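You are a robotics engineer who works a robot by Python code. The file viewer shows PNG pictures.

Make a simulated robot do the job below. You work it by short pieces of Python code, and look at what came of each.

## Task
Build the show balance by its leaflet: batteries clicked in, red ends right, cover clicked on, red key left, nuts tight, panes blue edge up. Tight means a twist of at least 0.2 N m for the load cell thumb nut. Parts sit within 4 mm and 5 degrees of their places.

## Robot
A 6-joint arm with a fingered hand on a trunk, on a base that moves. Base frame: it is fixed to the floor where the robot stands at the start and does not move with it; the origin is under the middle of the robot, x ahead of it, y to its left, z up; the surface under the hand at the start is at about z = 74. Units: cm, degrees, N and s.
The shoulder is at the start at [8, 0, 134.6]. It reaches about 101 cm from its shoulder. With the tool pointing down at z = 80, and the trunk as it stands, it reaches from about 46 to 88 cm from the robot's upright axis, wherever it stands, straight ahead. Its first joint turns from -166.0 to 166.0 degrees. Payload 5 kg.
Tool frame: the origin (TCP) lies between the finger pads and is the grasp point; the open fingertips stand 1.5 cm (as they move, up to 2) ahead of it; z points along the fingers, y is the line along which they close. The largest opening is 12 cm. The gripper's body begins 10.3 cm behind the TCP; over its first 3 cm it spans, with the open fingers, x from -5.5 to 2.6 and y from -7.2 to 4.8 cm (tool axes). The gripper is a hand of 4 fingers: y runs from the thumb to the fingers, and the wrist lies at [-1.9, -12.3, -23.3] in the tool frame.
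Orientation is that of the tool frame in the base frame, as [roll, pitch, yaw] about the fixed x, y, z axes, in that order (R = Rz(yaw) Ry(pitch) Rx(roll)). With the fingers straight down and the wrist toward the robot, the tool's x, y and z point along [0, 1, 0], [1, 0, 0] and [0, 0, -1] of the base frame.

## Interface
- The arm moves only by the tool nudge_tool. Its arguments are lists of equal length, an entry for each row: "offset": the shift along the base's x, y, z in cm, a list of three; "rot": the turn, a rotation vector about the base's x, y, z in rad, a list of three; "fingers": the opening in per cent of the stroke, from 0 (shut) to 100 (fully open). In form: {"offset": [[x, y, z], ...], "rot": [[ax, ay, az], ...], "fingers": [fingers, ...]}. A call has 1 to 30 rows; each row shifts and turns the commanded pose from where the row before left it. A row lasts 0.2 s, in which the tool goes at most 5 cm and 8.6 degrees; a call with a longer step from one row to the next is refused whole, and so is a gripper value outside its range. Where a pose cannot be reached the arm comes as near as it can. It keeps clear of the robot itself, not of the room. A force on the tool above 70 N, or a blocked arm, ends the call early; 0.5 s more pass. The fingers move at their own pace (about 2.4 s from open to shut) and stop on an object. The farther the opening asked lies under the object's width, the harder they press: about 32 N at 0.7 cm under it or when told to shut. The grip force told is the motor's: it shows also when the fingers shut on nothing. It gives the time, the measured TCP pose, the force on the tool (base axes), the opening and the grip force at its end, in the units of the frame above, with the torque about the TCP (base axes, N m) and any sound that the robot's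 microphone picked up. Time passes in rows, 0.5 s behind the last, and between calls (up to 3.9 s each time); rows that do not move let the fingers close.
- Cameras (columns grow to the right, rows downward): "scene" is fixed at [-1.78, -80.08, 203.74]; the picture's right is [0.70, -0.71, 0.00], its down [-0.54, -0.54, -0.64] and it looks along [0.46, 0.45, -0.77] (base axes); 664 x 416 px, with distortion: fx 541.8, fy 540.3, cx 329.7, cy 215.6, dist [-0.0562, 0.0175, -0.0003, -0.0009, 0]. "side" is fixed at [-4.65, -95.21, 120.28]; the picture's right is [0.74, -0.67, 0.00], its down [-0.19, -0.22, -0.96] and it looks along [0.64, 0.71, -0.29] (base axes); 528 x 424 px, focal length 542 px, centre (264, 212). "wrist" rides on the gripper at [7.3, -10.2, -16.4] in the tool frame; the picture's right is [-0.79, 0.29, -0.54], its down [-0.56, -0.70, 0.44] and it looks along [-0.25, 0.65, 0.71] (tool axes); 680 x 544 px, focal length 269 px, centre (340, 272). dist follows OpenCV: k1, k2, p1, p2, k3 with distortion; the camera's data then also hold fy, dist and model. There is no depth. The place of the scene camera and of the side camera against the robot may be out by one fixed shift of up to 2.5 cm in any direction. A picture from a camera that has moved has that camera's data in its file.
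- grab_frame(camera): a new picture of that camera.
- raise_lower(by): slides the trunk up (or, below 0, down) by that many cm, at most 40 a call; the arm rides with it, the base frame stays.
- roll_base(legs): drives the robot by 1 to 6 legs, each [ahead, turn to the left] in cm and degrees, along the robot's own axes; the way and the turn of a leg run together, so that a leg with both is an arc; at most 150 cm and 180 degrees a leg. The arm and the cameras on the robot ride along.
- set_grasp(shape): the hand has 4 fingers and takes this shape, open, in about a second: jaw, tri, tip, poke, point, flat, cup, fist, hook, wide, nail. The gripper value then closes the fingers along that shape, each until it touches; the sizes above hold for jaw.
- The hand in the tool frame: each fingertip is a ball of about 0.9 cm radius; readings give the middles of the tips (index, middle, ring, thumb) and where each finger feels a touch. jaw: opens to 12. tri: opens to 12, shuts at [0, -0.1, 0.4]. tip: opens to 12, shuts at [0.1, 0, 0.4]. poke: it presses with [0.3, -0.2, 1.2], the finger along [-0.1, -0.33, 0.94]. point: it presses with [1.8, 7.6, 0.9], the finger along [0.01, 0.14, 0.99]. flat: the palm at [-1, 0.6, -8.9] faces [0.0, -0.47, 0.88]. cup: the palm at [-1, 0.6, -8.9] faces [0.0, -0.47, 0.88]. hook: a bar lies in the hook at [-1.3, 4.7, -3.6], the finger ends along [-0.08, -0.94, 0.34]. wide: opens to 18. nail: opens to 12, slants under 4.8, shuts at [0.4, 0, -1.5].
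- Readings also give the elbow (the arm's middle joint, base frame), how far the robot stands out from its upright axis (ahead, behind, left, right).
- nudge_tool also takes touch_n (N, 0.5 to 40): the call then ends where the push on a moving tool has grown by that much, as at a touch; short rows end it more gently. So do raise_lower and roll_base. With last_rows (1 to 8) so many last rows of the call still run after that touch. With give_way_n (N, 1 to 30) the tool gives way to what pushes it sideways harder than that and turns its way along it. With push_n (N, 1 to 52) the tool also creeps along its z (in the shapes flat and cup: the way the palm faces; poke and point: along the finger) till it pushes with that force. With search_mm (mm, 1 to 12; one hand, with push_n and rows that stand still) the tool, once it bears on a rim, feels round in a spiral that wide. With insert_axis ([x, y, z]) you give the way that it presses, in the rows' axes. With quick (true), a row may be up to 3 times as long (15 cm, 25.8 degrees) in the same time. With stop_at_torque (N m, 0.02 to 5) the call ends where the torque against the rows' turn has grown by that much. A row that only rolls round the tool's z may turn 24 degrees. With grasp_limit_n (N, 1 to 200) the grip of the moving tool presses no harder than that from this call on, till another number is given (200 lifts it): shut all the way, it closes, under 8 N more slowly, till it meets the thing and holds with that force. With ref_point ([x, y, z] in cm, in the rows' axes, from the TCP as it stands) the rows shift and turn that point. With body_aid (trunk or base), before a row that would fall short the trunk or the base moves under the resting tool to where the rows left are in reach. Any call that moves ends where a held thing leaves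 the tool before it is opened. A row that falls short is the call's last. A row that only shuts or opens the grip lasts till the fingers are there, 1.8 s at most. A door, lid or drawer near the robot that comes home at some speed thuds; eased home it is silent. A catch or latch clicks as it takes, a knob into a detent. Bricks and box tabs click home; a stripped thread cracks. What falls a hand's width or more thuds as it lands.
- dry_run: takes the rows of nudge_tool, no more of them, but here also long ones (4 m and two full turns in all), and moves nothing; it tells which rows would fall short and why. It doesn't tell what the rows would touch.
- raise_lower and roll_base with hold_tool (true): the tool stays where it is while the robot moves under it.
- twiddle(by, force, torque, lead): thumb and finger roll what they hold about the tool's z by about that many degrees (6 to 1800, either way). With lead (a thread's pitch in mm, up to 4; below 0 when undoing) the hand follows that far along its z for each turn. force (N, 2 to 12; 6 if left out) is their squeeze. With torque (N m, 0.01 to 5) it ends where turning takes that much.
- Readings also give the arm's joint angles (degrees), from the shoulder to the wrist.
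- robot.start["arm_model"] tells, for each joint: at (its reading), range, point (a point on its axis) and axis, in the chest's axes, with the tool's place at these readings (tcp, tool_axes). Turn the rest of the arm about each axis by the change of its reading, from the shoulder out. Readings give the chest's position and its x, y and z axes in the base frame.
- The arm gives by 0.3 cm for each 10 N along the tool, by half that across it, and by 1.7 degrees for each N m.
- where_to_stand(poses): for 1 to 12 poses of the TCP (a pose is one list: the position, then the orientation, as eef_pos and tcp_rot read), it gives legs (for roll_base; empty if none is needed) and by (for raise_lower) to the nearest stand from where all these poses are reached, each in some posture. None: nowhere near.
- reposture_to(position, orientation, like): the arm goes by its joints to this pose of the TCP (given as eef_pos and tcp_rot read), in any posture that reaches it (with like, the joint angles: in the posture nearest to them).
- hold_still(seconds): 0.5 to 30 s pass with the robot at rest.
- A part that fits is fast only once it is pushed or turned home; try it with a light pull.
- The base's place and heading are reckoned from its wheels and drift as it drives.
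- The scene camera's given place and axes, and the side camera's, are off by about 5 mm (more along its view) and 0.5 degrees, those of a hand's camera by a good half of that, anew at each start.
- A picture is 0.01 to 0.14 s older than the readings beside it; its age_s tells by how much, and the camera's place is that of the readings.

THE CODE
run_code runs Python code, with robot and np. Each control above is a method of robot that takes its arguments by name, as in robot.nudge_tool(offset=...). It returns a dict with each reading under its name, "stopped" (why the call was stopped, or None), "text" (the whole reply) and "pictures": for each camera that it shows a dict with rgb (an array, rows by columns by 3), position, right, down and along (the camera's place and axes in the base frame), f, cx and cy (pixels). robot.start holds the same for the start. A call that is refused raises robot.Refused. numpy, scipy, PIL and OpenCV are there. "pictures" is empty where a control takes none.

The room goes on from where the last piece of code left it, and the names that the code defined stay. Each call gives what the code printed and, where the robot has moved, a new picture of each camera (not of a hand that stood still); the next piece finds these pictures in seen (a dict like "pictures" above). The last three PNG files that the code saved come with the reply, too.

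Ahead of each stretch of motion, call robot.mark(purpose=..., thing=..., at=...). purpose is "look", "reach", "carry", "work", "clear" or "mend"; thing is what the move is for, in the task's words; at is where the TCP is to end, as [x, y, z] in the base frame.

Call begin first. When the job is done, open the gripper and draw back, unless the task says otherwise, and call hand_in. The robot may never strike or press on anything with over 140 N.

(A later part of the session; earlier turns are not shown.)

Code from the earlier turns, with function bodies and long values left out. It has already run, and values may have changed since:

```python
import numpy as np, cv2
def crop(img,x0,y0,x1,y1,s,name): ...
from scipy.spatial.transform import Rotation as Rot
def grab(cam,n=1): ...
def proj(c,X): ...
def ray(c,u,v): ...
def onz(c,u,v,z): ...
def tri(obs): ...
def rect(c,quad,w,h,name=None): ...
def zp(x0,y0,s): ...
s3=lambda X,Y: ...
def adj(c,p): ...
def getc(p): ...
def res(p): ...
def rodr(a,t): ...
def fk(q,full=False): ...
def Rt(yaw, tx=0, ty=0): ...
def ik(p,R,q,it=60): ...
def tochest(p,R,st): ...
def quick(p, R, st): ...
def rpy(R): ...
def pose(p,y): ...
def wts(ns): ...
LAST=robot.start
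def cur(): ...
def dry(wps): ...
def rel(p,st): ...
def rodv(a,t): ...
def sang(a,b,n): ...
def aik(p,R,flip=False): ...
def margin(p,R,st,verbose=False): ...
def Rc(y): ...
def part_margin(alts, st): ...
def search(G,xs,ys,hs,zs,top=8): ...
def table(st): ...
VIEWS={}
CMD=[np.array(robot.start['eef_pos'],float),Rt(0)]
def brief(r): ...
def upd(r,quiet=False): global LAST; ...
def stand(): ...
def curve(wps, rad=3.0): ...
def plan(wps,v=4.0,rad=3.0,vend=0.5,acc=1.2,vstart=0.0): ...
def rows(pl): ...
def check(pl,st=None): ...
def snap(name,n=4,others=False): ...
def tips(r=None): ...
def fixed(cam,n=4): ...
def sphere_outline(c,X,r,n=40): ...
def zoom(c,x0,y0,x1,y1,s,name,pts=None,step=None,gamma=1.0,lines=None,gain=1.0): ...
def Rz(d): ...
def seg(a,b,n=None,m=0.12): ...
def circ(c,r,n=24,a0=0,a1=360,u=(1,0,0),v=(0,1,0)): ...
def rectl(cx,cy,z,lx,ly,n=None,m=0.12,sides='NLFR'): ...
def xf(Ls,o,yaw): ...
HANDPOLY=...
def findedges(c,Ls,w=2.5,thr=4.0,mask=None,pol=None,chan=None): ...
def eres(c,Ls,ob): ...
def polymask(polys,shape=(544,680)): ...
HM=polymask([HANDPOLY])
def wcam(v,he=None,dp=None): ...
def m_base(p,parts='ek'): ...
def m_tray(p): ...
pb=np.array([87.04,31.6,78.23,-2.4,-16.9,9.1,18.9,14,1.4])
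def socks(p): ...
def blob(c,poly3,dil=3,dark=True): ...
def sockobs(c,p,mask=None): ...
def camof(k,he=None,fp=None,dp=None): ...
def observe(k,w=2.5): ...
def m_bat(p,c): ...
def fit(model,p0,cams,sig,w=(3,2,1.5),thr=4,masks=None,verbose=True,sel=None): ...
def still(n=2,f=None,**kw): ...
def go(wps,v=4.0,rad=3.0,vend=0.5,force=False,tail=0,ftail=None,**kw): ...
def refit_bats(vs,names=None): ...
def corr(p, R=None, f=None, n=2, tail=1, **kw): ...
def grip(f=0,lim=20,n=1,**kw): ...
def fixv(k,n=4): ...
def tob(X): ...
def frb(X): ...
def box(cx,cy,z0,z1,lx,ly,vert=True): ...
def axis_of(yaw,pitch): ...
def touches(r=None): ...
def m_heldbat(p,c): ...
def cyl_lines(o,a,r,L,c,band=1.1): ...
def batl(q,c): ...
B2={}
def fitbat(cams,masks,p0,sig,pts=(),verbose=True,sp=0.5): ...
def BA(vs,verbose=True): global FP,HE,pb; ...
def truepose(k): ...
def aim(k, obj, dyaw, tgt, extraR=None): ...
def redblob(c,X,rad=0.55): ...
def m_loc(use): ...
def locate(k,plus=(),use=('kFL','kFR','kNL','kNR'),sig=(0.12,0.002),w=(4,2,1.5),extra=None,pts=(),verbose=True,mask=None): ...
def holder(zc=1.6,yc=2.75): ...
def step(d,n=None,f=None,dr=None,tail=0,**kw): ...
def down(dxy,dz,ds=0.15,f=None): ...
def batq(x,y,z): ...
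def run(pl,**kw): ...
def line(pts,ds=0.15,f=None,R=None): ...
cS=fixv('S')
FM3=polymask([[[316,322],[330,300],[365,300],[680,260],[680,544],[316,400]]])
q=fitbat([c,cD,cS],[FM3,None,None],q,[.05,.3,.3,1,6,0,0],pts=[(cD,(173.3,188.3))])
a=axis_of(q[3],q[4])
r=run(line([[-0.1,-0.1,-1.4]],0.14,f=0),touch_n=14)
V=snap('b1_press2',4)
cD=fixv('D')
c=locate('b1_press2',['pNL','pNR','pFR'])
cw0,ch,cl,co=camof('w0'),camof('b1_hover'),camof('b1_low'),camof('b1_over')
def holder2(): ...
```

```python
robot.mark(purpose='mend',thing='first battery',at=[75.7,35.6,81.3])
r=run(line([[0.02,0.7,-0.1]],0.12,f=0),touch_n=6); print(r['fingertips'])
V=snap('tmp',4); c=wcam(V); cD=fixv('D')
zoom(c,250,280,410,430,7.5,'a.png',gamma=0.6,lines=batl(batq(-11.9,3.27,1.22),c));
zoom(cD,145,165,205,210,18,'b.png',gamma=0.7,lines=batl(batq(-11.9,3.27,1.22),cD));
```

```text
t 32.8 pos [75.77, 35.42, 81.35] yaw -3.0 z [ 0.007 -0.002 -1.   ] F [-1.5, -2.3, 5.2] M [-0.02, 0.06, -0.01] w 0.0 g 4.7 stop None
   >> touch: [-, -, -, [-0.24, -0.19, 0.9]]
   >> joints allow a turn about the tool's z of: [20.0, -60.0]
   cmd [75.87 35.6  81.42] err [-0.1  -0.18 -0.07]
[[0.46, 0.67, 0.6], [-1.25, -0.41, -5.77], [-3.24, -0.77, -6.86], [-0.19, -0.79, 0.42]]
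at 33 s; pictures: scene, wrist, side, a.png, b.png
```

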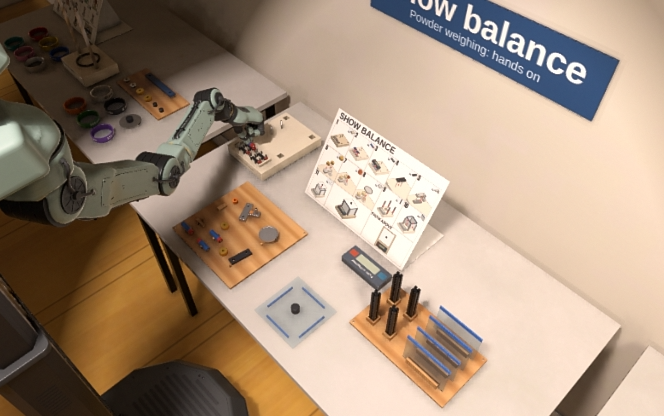

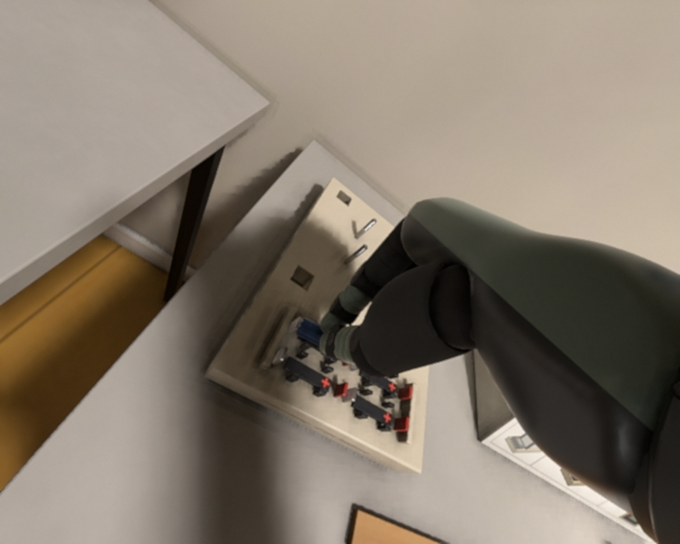

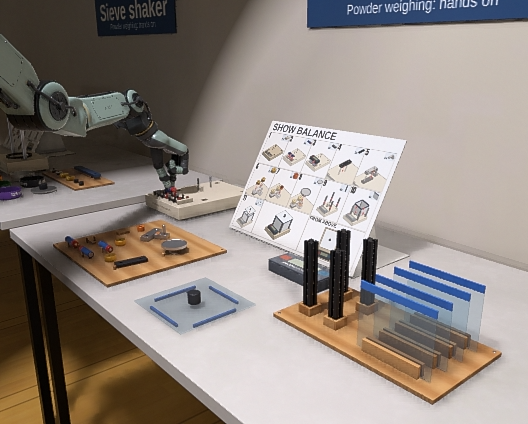

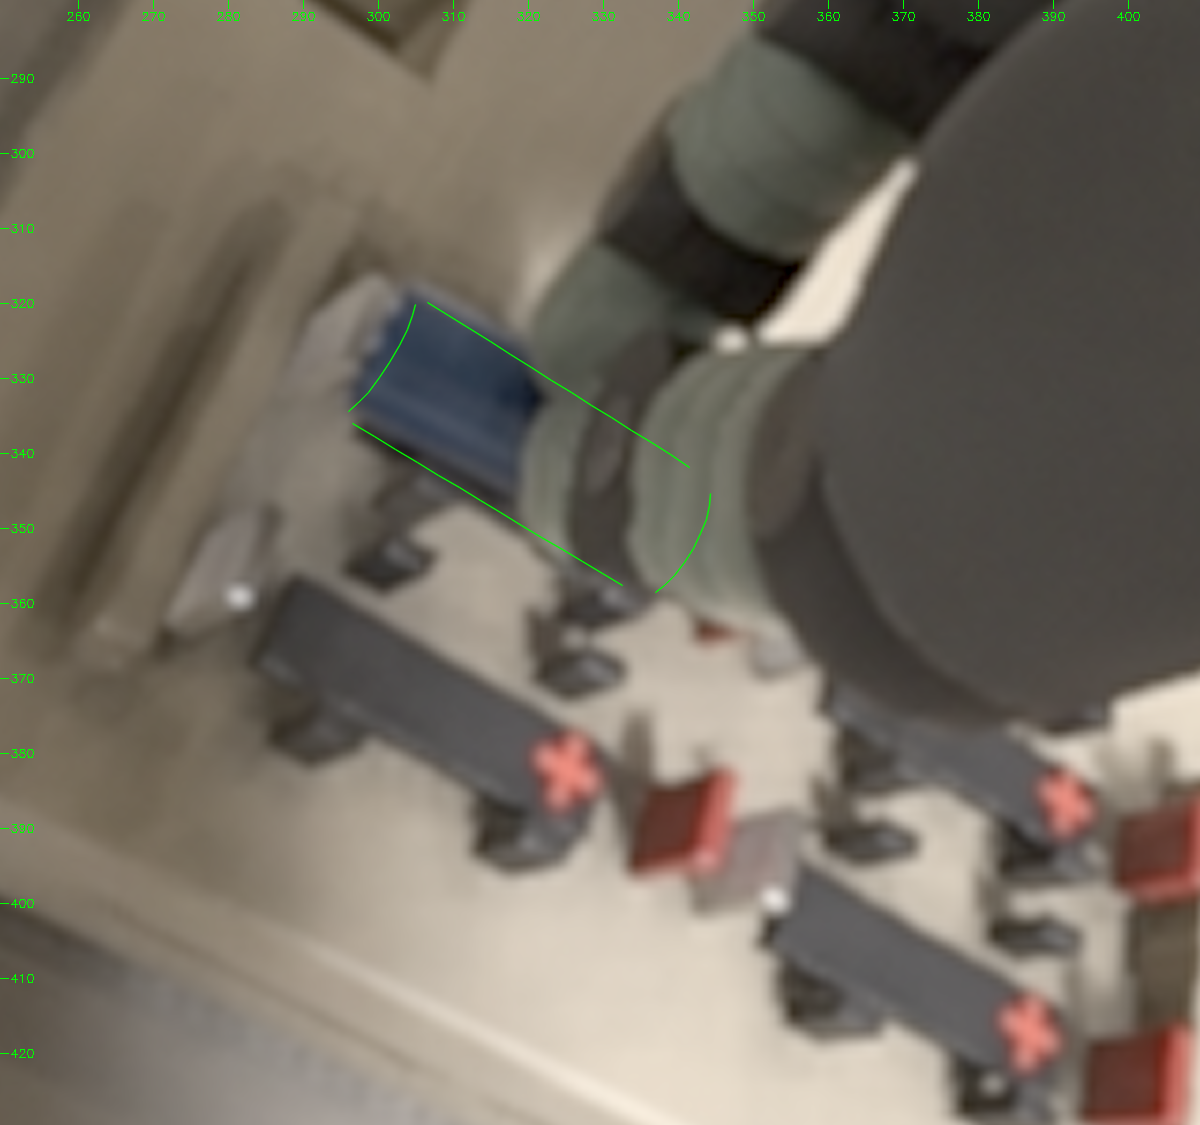

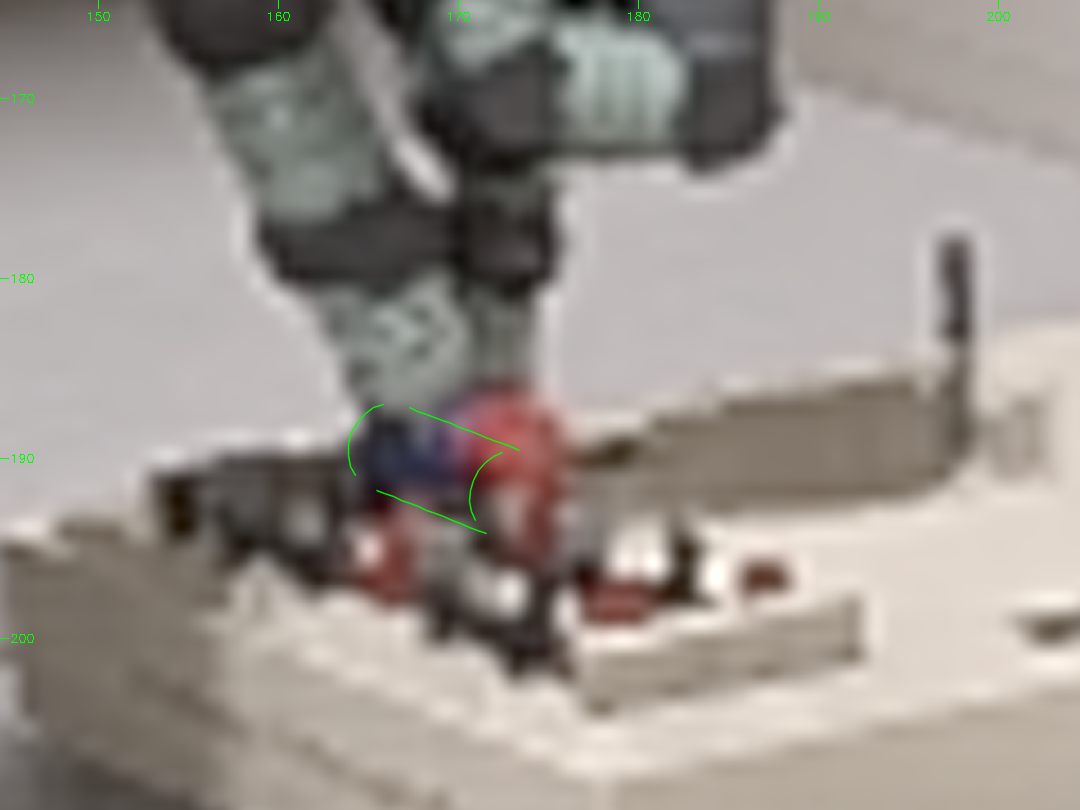

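```python
tg=frb([-11.85,0.3,4.1])
go([(CMD[0]+[0,-0.5,1.0],Rt(-2.85),0),(tg+[0,0.8,0.35],Rt(-2.85),0),(tg,Rt(-2.85),0)],v=1.5,rad=0.5)
r=run(line([[0,0,-1.0]],0.14,f=0),touch_n=1.5); print(r['fingertips'],tob(cur()[0]))
r=run(line([[0.03,0.8,-0.7]],0.12,f=0),touch_n=10); print(r['fingertips'],tob(cur()[0]))
V=snap('tmp',4); c=wcam(V); cD=fixv('D')
zoom(c,250,280,410,430,7.5,'a.png',gamma=0.6,lines=batl(batq(-11.9,3.27,1.22),c));
zoom(cD,145,165,205,210,18,'b.png',gamma=0.7,lines=batl(batq(-11.9,3.27,1.22),cD));
```

```text
rows 4 min margin 8.7 at 0; every row is in reach
t 34.1 pos [75.58, 32.36, 82.07] yaw -2.9 z [ 0.007  0.003 -1.   ] F [0.7, -0.2, 3.5] M [0.05, 0.0, 0.02] w 0.0 g 14.7 stop None
   >> joints allow a turn about the tool's z of: [30.0, -70.0]
   cmd [75.56 32.27 82.1 ] err [ 0.02  0.09 -0.03]
t 35.1 pos [75.6, 32.35, 82.04] yaw -3.0 z [ 0.005  0.003 -1.   ] F [0.8, -0.3, 1.9] M [0.06, 0.03, -0.03] w 0.0 g 23.1 stop stopped in row 3: the force on the tool changed by as much as was asked; the commanded pose now lies on the row's line, as far along as the tool got
   >> joints allow a turn about the tool's z of: [30.0, -70.0]
   >> stopped in row 3: the force on the tool changed by as much as was asked; the commanded pose now lies on the row's line, as far along as the tool got
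[[0.98, 0.29, 0.52], [-1.21, -0.44, -6.3], [-3.32, -0.7, -7.22], [-0.27, -0.2, 0.12]] [-11.81493259   0.38435355   4.03702006]
t 37.3 pos [75.41, 32.87, 81.2] yaw -3.0 z [ 0.005 -0.002 -1.   ] F [1.2, -2.0, 3.6] M [0.0, -0.05, 0.01] w 0.0 g 32.1 stop None
   >> joints allow a turn about the tool's z of: [30.0, -70.0]
   >> heard: snap
   cmd [75.59 33.07 81.34] err [-0.18 -0.2  -0.14]
[[0.36, 0.45, 0.48], [-1.15, -0.46, -5.57], [-3.3, -0.81, -6.65], [-0.59, -0.64, 0.32]] [-12.03057027   0.89425588   3.19702006]
at 38 s; pictures: scene, wrist, side, a.png, b.png
```

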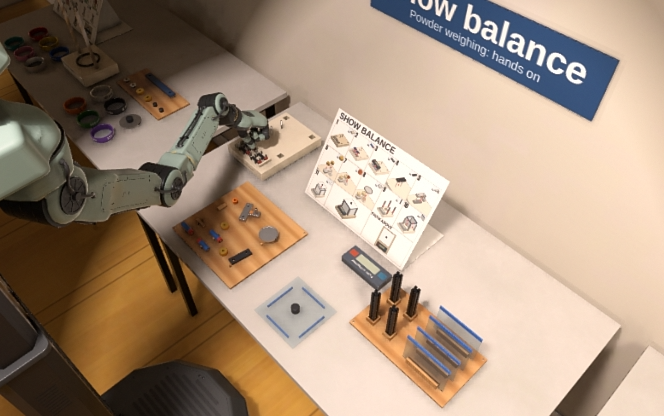

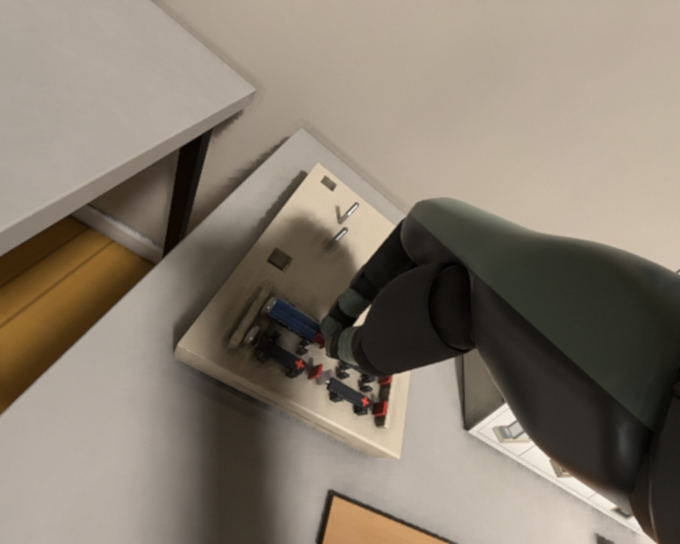

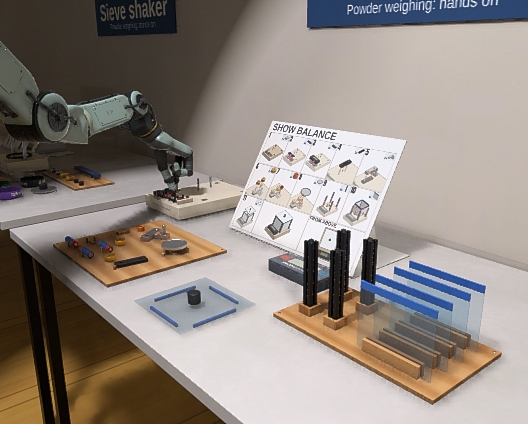

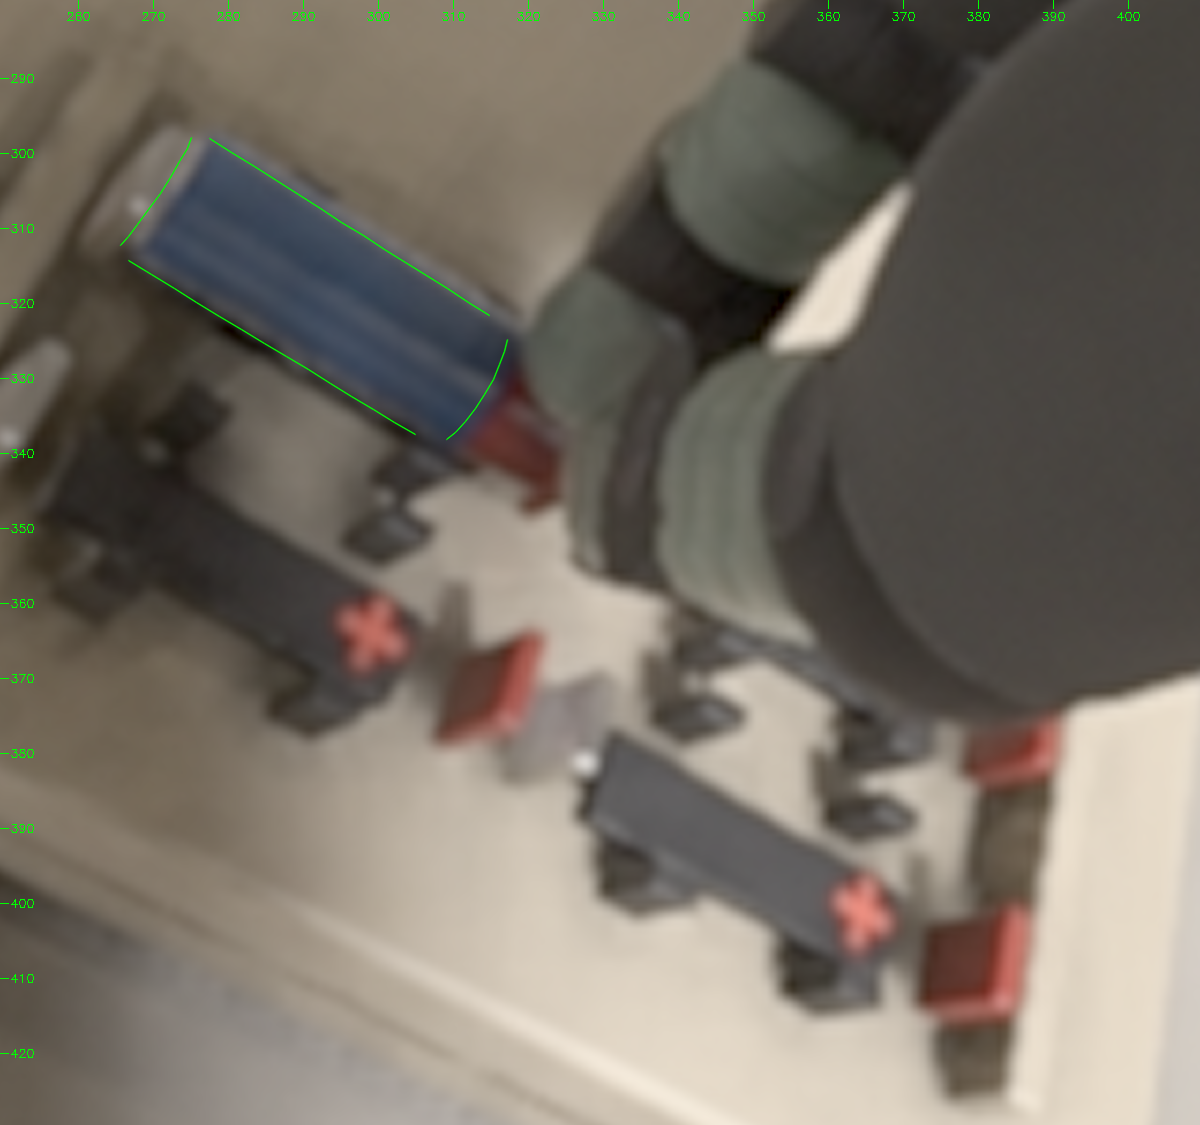

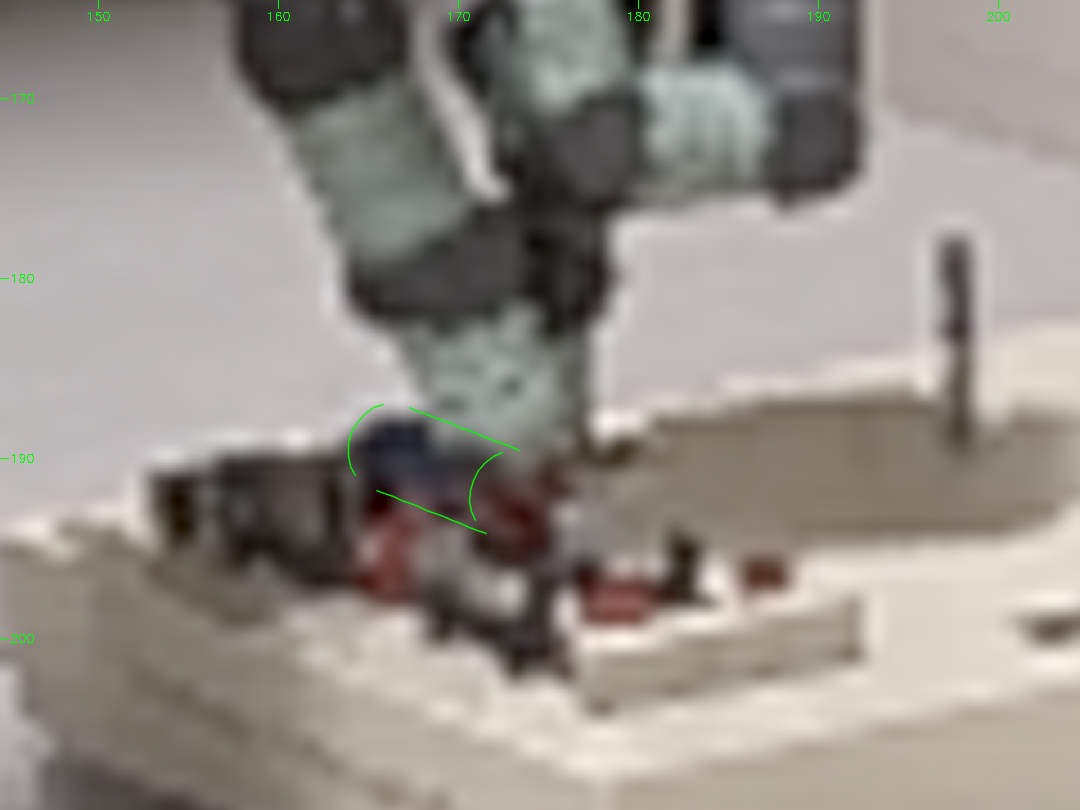

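```python
VIEWS['b1_done']=V; V['mask']=polymask([HANDPOLY,[[262,315],[275,295],[352,330],[340,360]]])
c=locate('b1_done',['pNL','pNR'])
FM4=polymask([[[318,322],[330,300],[365,300],[680,260],[680,544],[322,400]]])
q=fitbat([c],[FM4],batq(-11.9,3.2,1.22),[.2,.3,0,2,0,0,0]); print(tob(q[:3]).round(2),q[3]-pb[3])
cams=[camof(k) for k in('w0','b1_hover','b1_low')]
for n in('b2','b4'):
    B2[n]=fitbat(cams,[None,HM,HM],B2[n]+[0.26,-0.09,0,0,0,0,0],[.3,.3,.3,3,0,.1,.2])
B2['b3']=fitbat([cams[0]],[None],[44.68,14.3,B2['b2'][2],-2.4,0,0.715,0.93],[.3,.3,0,1,0,0,0])
robot.mark(purpose='reach',thing='second battery',at=[40.45,21.7,76.6])
r=go([(CMD[0]+[-0.3,0,2.5],Rt(-2.8),8),((68,31,85),Rt(-2.6),18),((43,22.3,83),Rt(-2.4),18),((40.45,21.7,79.3),Rt(-2.4),18)],v=4.5,tail=1); print(r['fingertips'])
V=snap('b2_hover',6); c=wcam(V)
zoom(c,240,280,400,420,7,'a.png',gamma=0.6,lines=batl(B2['b2'],c));
```

```text
loc b1_done [-0.05   0.195 -0.067] [-0.02 -0.04  0.  ] sd [0.011 0.014 0.025] n 90 med 0.25 [array([-0. ,  0.1]), array([0. , 0.1])]
bat [75.686 35.292 79.223 -2.423  0.     0.715  0.93 ] sd [0.01 0.01 0.   0.5  0.   0.   0.  ] [39] [0.25] []
[-11.88   3.33   1.22] 0.42877289420151365
bat [40.457 22.869 76.237 -2.328  0.     0.716  0.935] sd [0.01 0.01 0.02 0.22 0.   0.   0.02] [46, 46, 34] [0.21, 0.12, 0.31] []
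bat [ 40.098  14.311  76.326 177.428   0.      0.693   1.081] sd [0.01 0.04 0.04 0.3  0.   0.01 0.02] [10, 44, 46] [0.28, 0.29, 0.19] []
bat [44.656 14.295 76.237 -2.797  0.     0.715  0.93 ] sd [0.01 0.02 0.   0.49 0.   0.   0.  ] [46] [0.25] []
rows 14 min margin 6.8 at 12; every row is in reach
t 40.7 pos [40.38, 21.73, 79.23] yaw -2.5 z [ 0.003 -0.    -1.   ] F [0.2, -0.3, 0.0] M [0.05, 0.01, -0.04] w 2.04 g 0.0 stop None
   >> joints allow a turn about the tool's z of: [50.0, -120.0]
   cmd [40.45 21.7  79.3 ] err [-0.07  0.03 -0.07]
[[0.1, 2.04, 0.48], [-1.15, -0.46, -5.57], [-3.3, -0.81, -6.65], [0.0, -2.09, 0.46]]
at 41 s; pictures: scene, wrist, side, a.png
```

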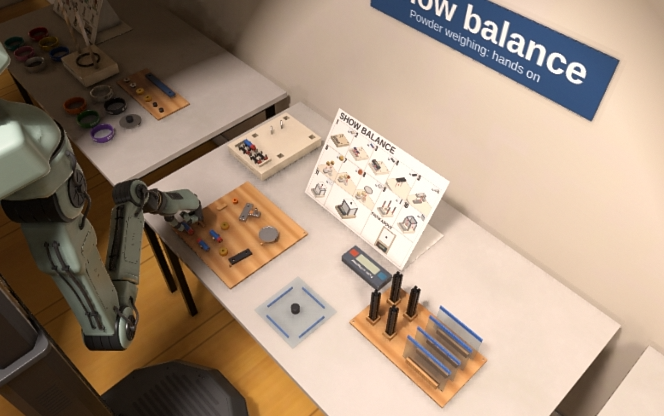

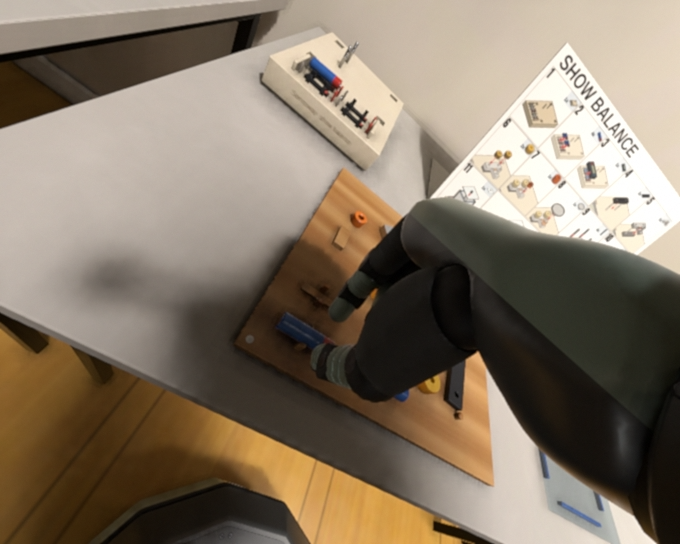

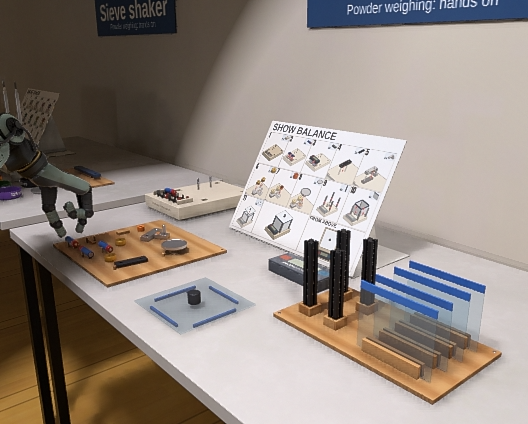

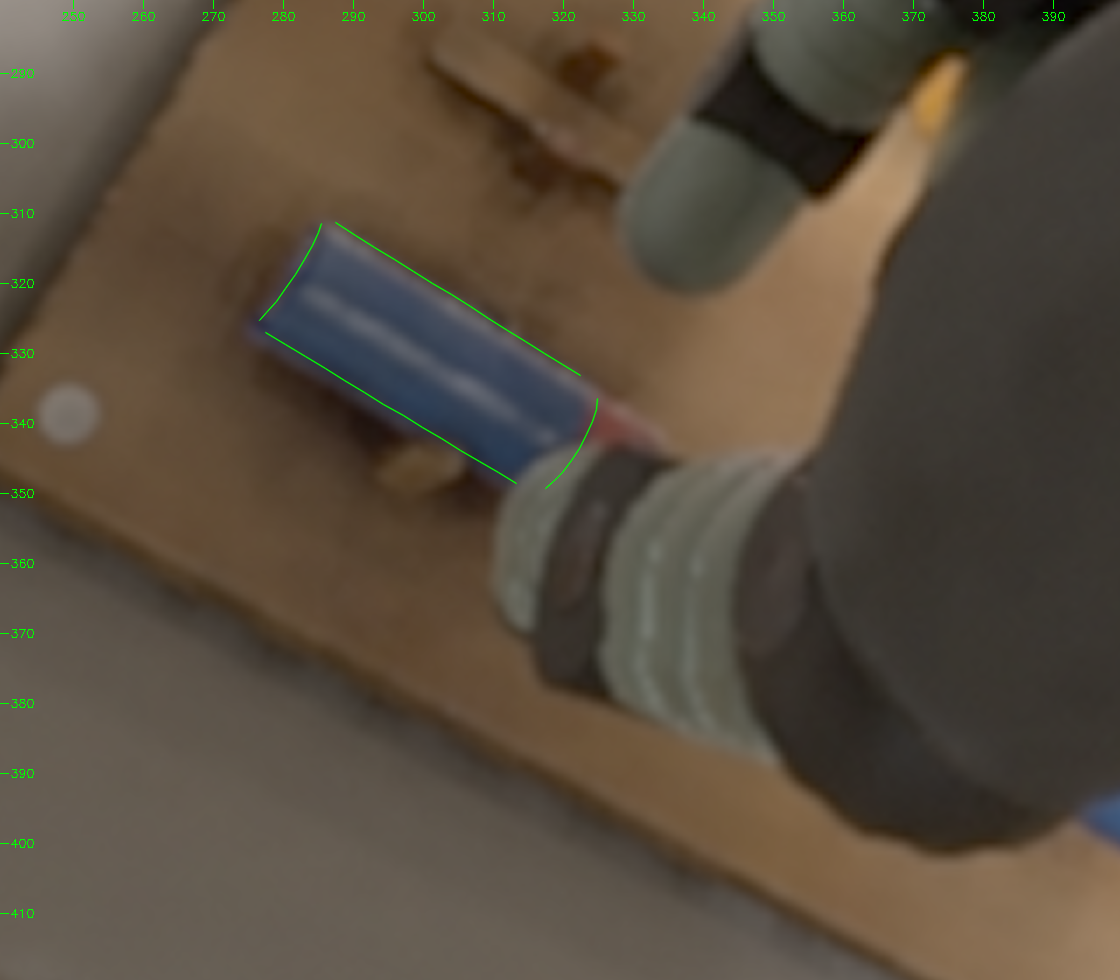

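```python
r=go([((40.45,21.68,76.66),Rt(-2.4),18)],v=1.5)
r=grip(0,12,2)
robot.mark(purpose='carry',thing='second battery',at=[75.3,27.2,80.6])
p=CMD[0].copy()
def Rroll(yaw,roll=0,pitch=0): return Rz(yaw)@Rot.from_euler('x',roll,degrees=True).as_matrix()@Rot.from_euler('y',pitch,degrees=True).as_matrix()@Rt(0)
tg=frb([-11.9,-4.75,4.3])
r=go([(p+[0,0,3.5],Rt(-2.4),0),((46,22.7,84),Rt(-2.4),0),((70,27,84.5),Rroll(-4.5,-7),0),(tg,Rroll(-4.5,-8),0)],v=4,rad=2.5,tail=1); print(r['fingertips'])
V=snap('b2_over',6); V['mask']=polymask([HANDPOLY,[[283,318],[295,296],[352,330],[340,345]]])
c=locate('b2_over',['pNL','pNR']); cD=fixv('D',6); cS=fixv('S',6)
zoom(c,230,270,400,420,7,'a.png',gamma=0.6,lines=holder());
tc=touches(); p,R=truepose('b2_over'); g=p+R@((tc[0]+tc[3])/2)
u=proj(cD,g)[0]; zoom(cD,u[0]-20,u[1]-12,u[0]+20,u[1]+18,24,'b.png',gamma=0.7,step=5);
u=proj(cS,g)[0]; zoom(cS,u[0]-20,u[1]-12,u[0]+20,u[1]+18,24,'c.png',gamma=0.7,step=5);
```

```text
rows 3 min margin 5.8 at 2; every row is in reach
t 41.7 pos [40.24, 21.69, 76.5] yaw -2.5 z [ 0.002 -0.    -1.   ] F [1.0, -1.0, 0.1] M [0.0, 0.01, 0.0] w 2.05 g 0.0 stop None
   >> joints allow a turn about the tool's z of: [50.0, -130.0]
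   cmd [40.45 21.68 76.66] err [-0.21  0.01 -0.16]
t 43.0 pos [40.26, 21.59, 76.48] yaw -2.5 z [ 0.002 -0.002 -1.   ] F [1.8, -2.7, 0.9] M [0.03, -0.02, 0.02] w 1.2 g 9.9 stop None
   >> mean force: [0.76, -1.06, 0.01]
   >> touch: [[0.38, 1.06, 0.57], -, -, [0.08, -0.53, 0.55]]
   >> joints allow a turn about the tool's z of: [50.0, -130.0]
[[0.19, 1.61, 0.54], [-1.12, -0.41, -6.17], [-3.33, -0.78, -7.04], [-0.04, -1.22, 0.28]]
rows 15 min margin 6.2 at 0; every row is in reach
t 46.5 pos [75.19, 27.38, 82.1] yaw -4.4 z [-0.014 -0.138 -0.99 ] F [1.4, 0.4, -0.1] M [-0.03, -0.02, 0.0] w 0.98 g 5.3 stop None
   >> touch: [[0.25, 0.83, 0.55], -, -, [0.08, -0.48, 0.49]]
   >> joints allow a turn about the tool's z of: [40.0, -80.0]
   cmd [75.26 27.23 82.3 ] err [-0.07  0.15 -0.2 ]
[[0.19, 1.61, 0.54], [-1.06, -0.17, -6.99], [-3.27, -0.55, -7.75], [0.16, -1.29, 0.26]]
loc b2_over [-0.186 -0.062 -0.118] [-0.08 -0.01 -0.07] sd [0.012 0.014 0.026] n 104 med 0.20 [array([-0.1,  0.1]), array([0. , 0.1])]
at 47 s; pictures: scene, wrist, side, a.png, b.png, c.png
```

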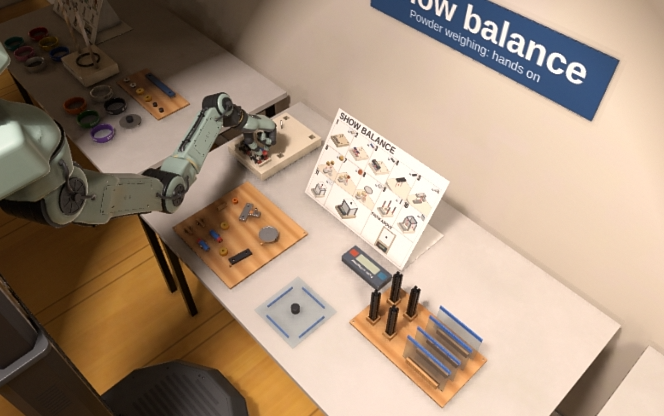

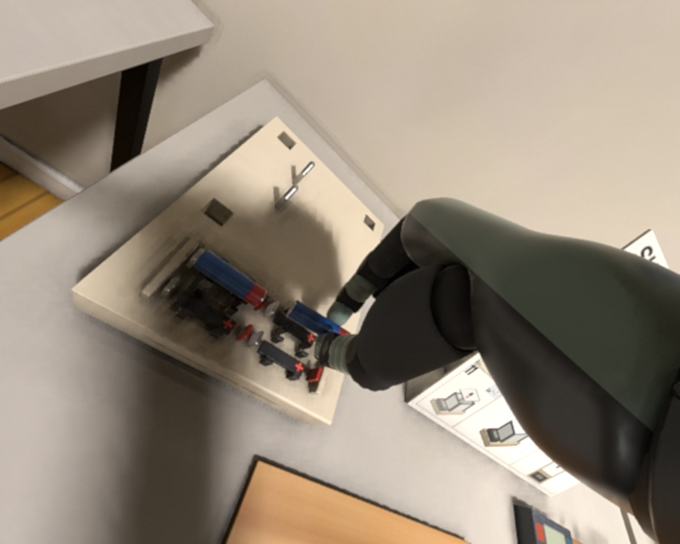

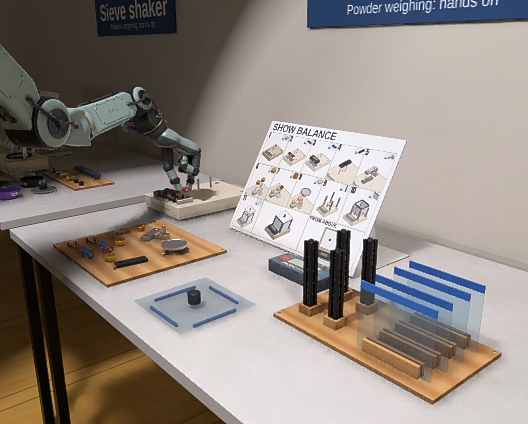

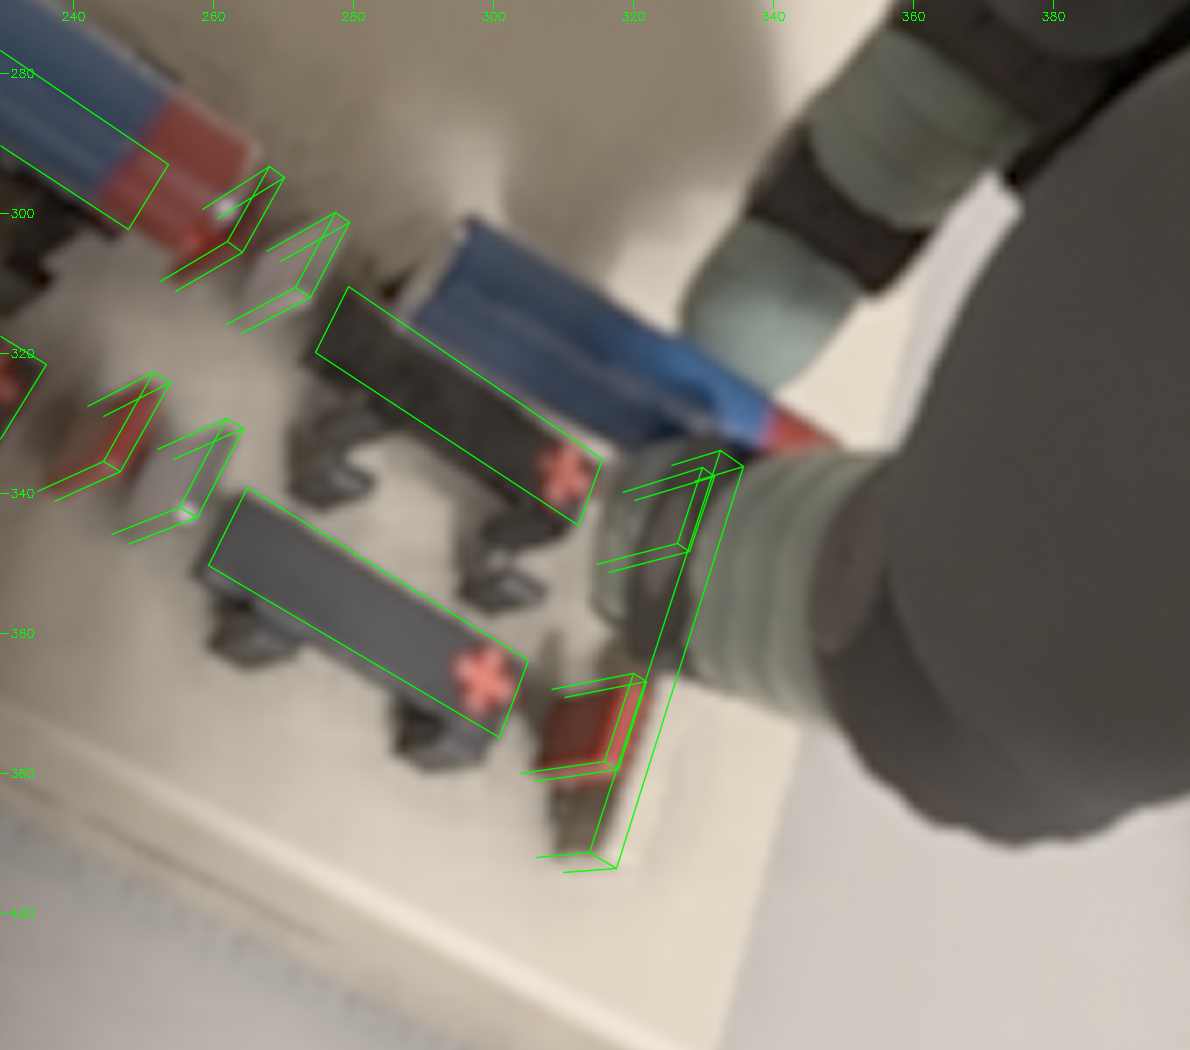

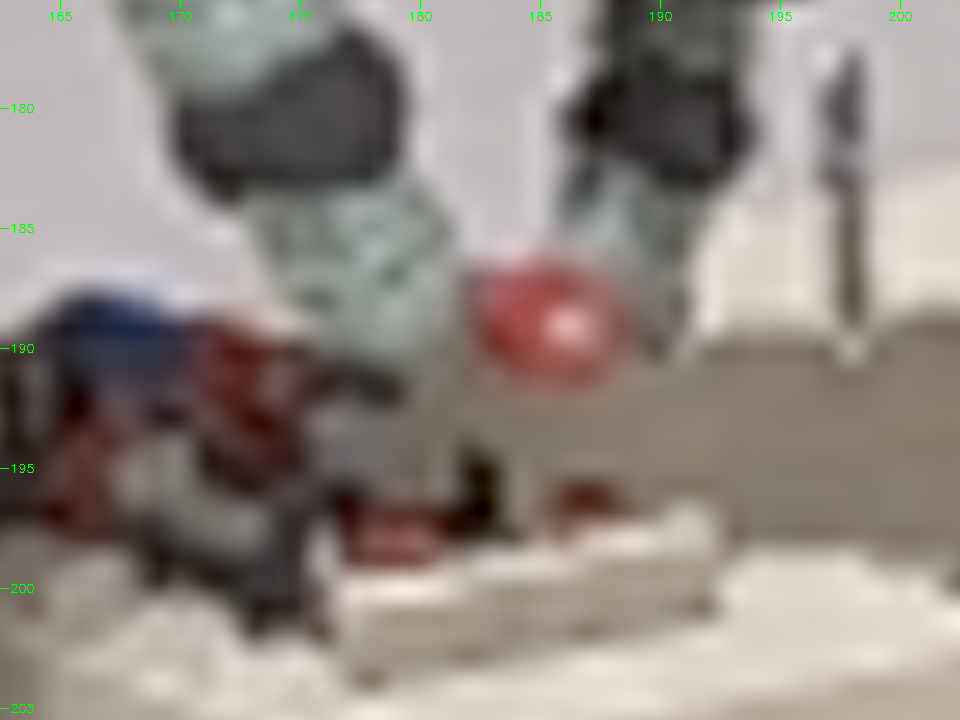

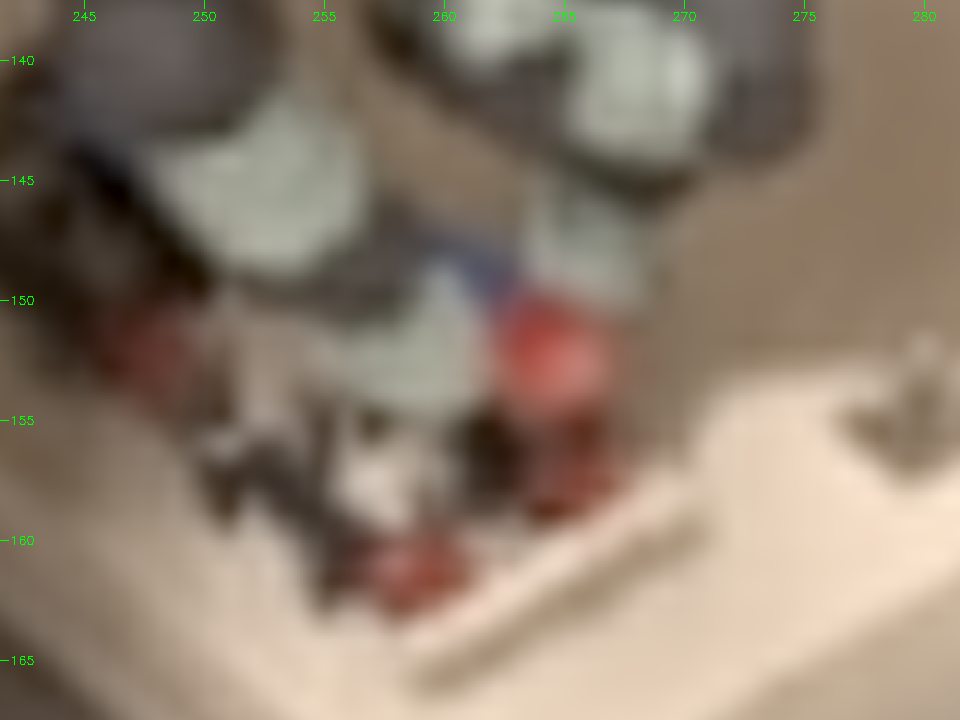

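```python
FM=polymask([[[312,352],[316,334],[325,329],[340,331],[362,332],[365,300],[680,260],[680,544],[320,400]],[[324,314],[340,290],[380,250],[400,300],[342,325]]])
print(tob(g))
a0=axis_of(-2,10); 
q=fitbat([c],[FM],[*(g-1.25*a0+[0,0,-0.2]),-2,10,0.715,0.93],[.2,.5,.2,6,3,0,0],pts=[(cD,(186.1,189.0)),(cS,(265.3,153.0))])
a=axis_of(q[3],q[4]); d_=g-q[:3]; print('touch mid minus axis',(d_-a*(d_@a)).round(3),'along',d_@a)
print(tob(q[:3]).round(2),'left end',tob(q[:3]-2.4*a).round(2),'red end',tob(q[:3]+2.6*a).round(2),q[3]-pb[3])
zoom(c,270,285,370,360,11,'a.png',lines=batl(q,c),gamma=0.6);
```

```text
[-11.98394568  -4.585906     3.44084542]
bat [75.369 28.224 80.903 -8.378 14.719  0.715  0.93 ] sd [0.08 0.1  0.13 2.03 3.24 0.   0.  ] [34] [0.44] [array([0.6, 0.7]), array([0.1, 0.4])]
touch mid minus axis [-0.05   0.086  0.297] along 0.9574097541934821
[-11.84  -3.75   2.9 ] left end [-11.62  -1.44   2.29] red end [-12.08  -6.25   3.56] -5.52571382459146
at 47 s; pictures: a.png
```

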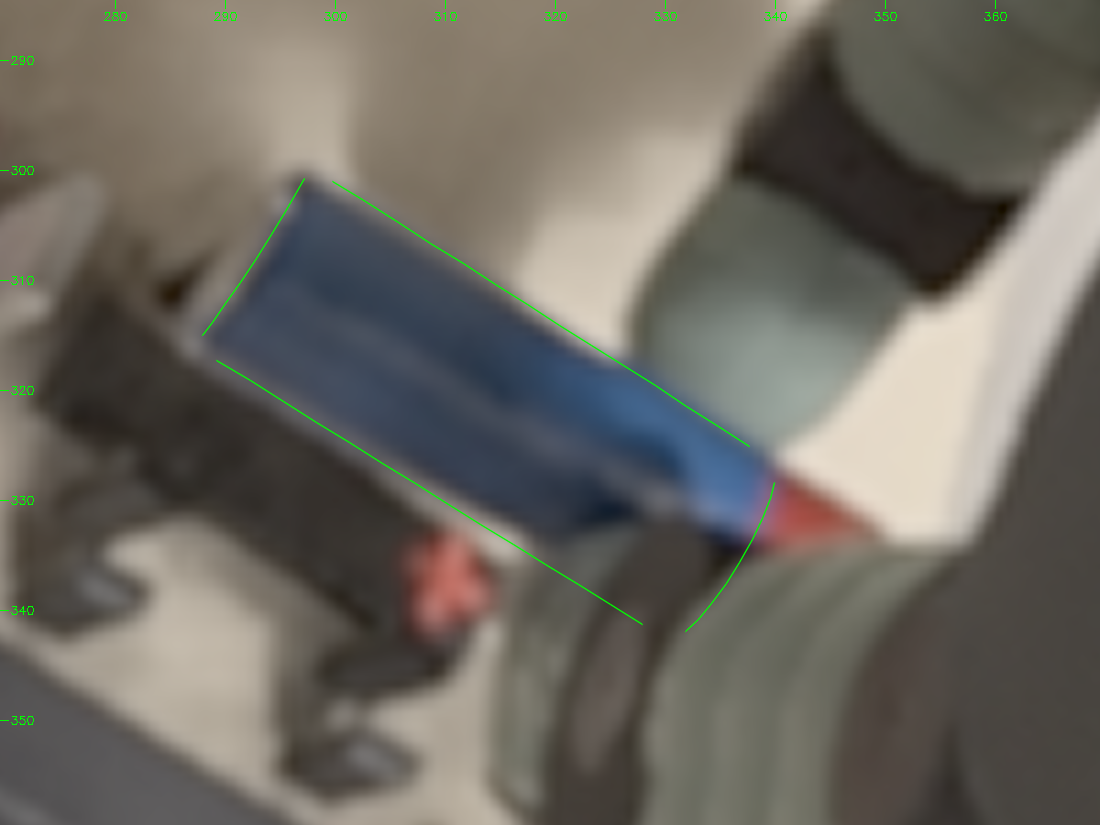

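```python
pl=step([0.05,0.25,-0.5],n=2,dr=[0,0,2.5]); run(pl+[(pl[-1][0]+[0,0.05,-0.25*k],pl[-1][1],0) for k in(1,2)],touch_n=2.5)
r=run(line([[0.04,0.9,-0.1]],0.1),touch_n=1.5); print(r['fingertips'])
V=snap('b2_in',4); V['mask']=VIEWS['b2_over']['mask']
c=locate('b2_in',['pNL','pNR']); cD=fixv('D',4)
p0_,R0_=truepose('b2_over'); p1_,R1_=truepose('b2_in')
q2=q.copy(); q2[:3]=p1_+R1_@R0_.T@(q[:3]-p0_); q2[3]+=2.5
print(tob(q2[:3]).round(2),tob(p1_).round(2))
zoom(c,260,280,380,380,10,'a.png',gamma=0.6,lines=batl(q2,c));
zoom(cD,160,175,205,210,22,'b.png',gamma=0.7,step=5);
```

```text
t 47.7 pos [75.21, 27.69, 81.23] yaw -2.1 z [-0.009 -0.141 -0.99 ] F [-1.0, 0.4, -0.3] M [0.01, 0.03, 0.0] w 1.08 g 5.6 stop None
   >> touch: [[0.16, 0.88, 0.57], -, -, [0.06, -0.43, 0.51]]
   >> joints allow a turn about the tool's z of: [40.0, -80.0]
   cmd [75.31 27.53 81.3 ] err [-0.1   0.16 -0.07]
t 49.8 pos [75.1, 28.02, 81.08] yaw -2.2 z [-0.009 -0.141 -0.99 ] F [-0.3, -1.1, -0.6] M [0.0, 0.04, -0.02] w 1.09 g 5.2 stop stopped in row 8: the force on the tool changed by as much as was asked; the commanded pose now lies on the row's line, as far along as the tool got
   >> touch: [[0.18, 0.91, 0.46], -, -, [-0.01, -0.54, 0.5]]
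   >> joints allow a turn about the tool's z of: [30.0, -80.0]
   >> stopped in row 8: the force on the tool changed by as much as was asked; the commanded pose now lies on the row's line, as far along as the tool got
[[0.21, 1.51, 0.52], [-1.07, -0.35, -6.85], [-3.32, -0.49, -7.72], [0.02, -1.27, 0.32]]
loc b2_in [-0.107 -0.02  -0.116] [-0.1  -0.03 -0.08] sd [0.012 0.014 0.025] n 95 med 0.23 [array([-0.4,  0.1]), array([0. , 0.1])]
[-11.92  -3.06   1.88] [-12.21  -3.99   2.96]
at 50 s; pictures: scene, wrist, side, a.png, b.png
```

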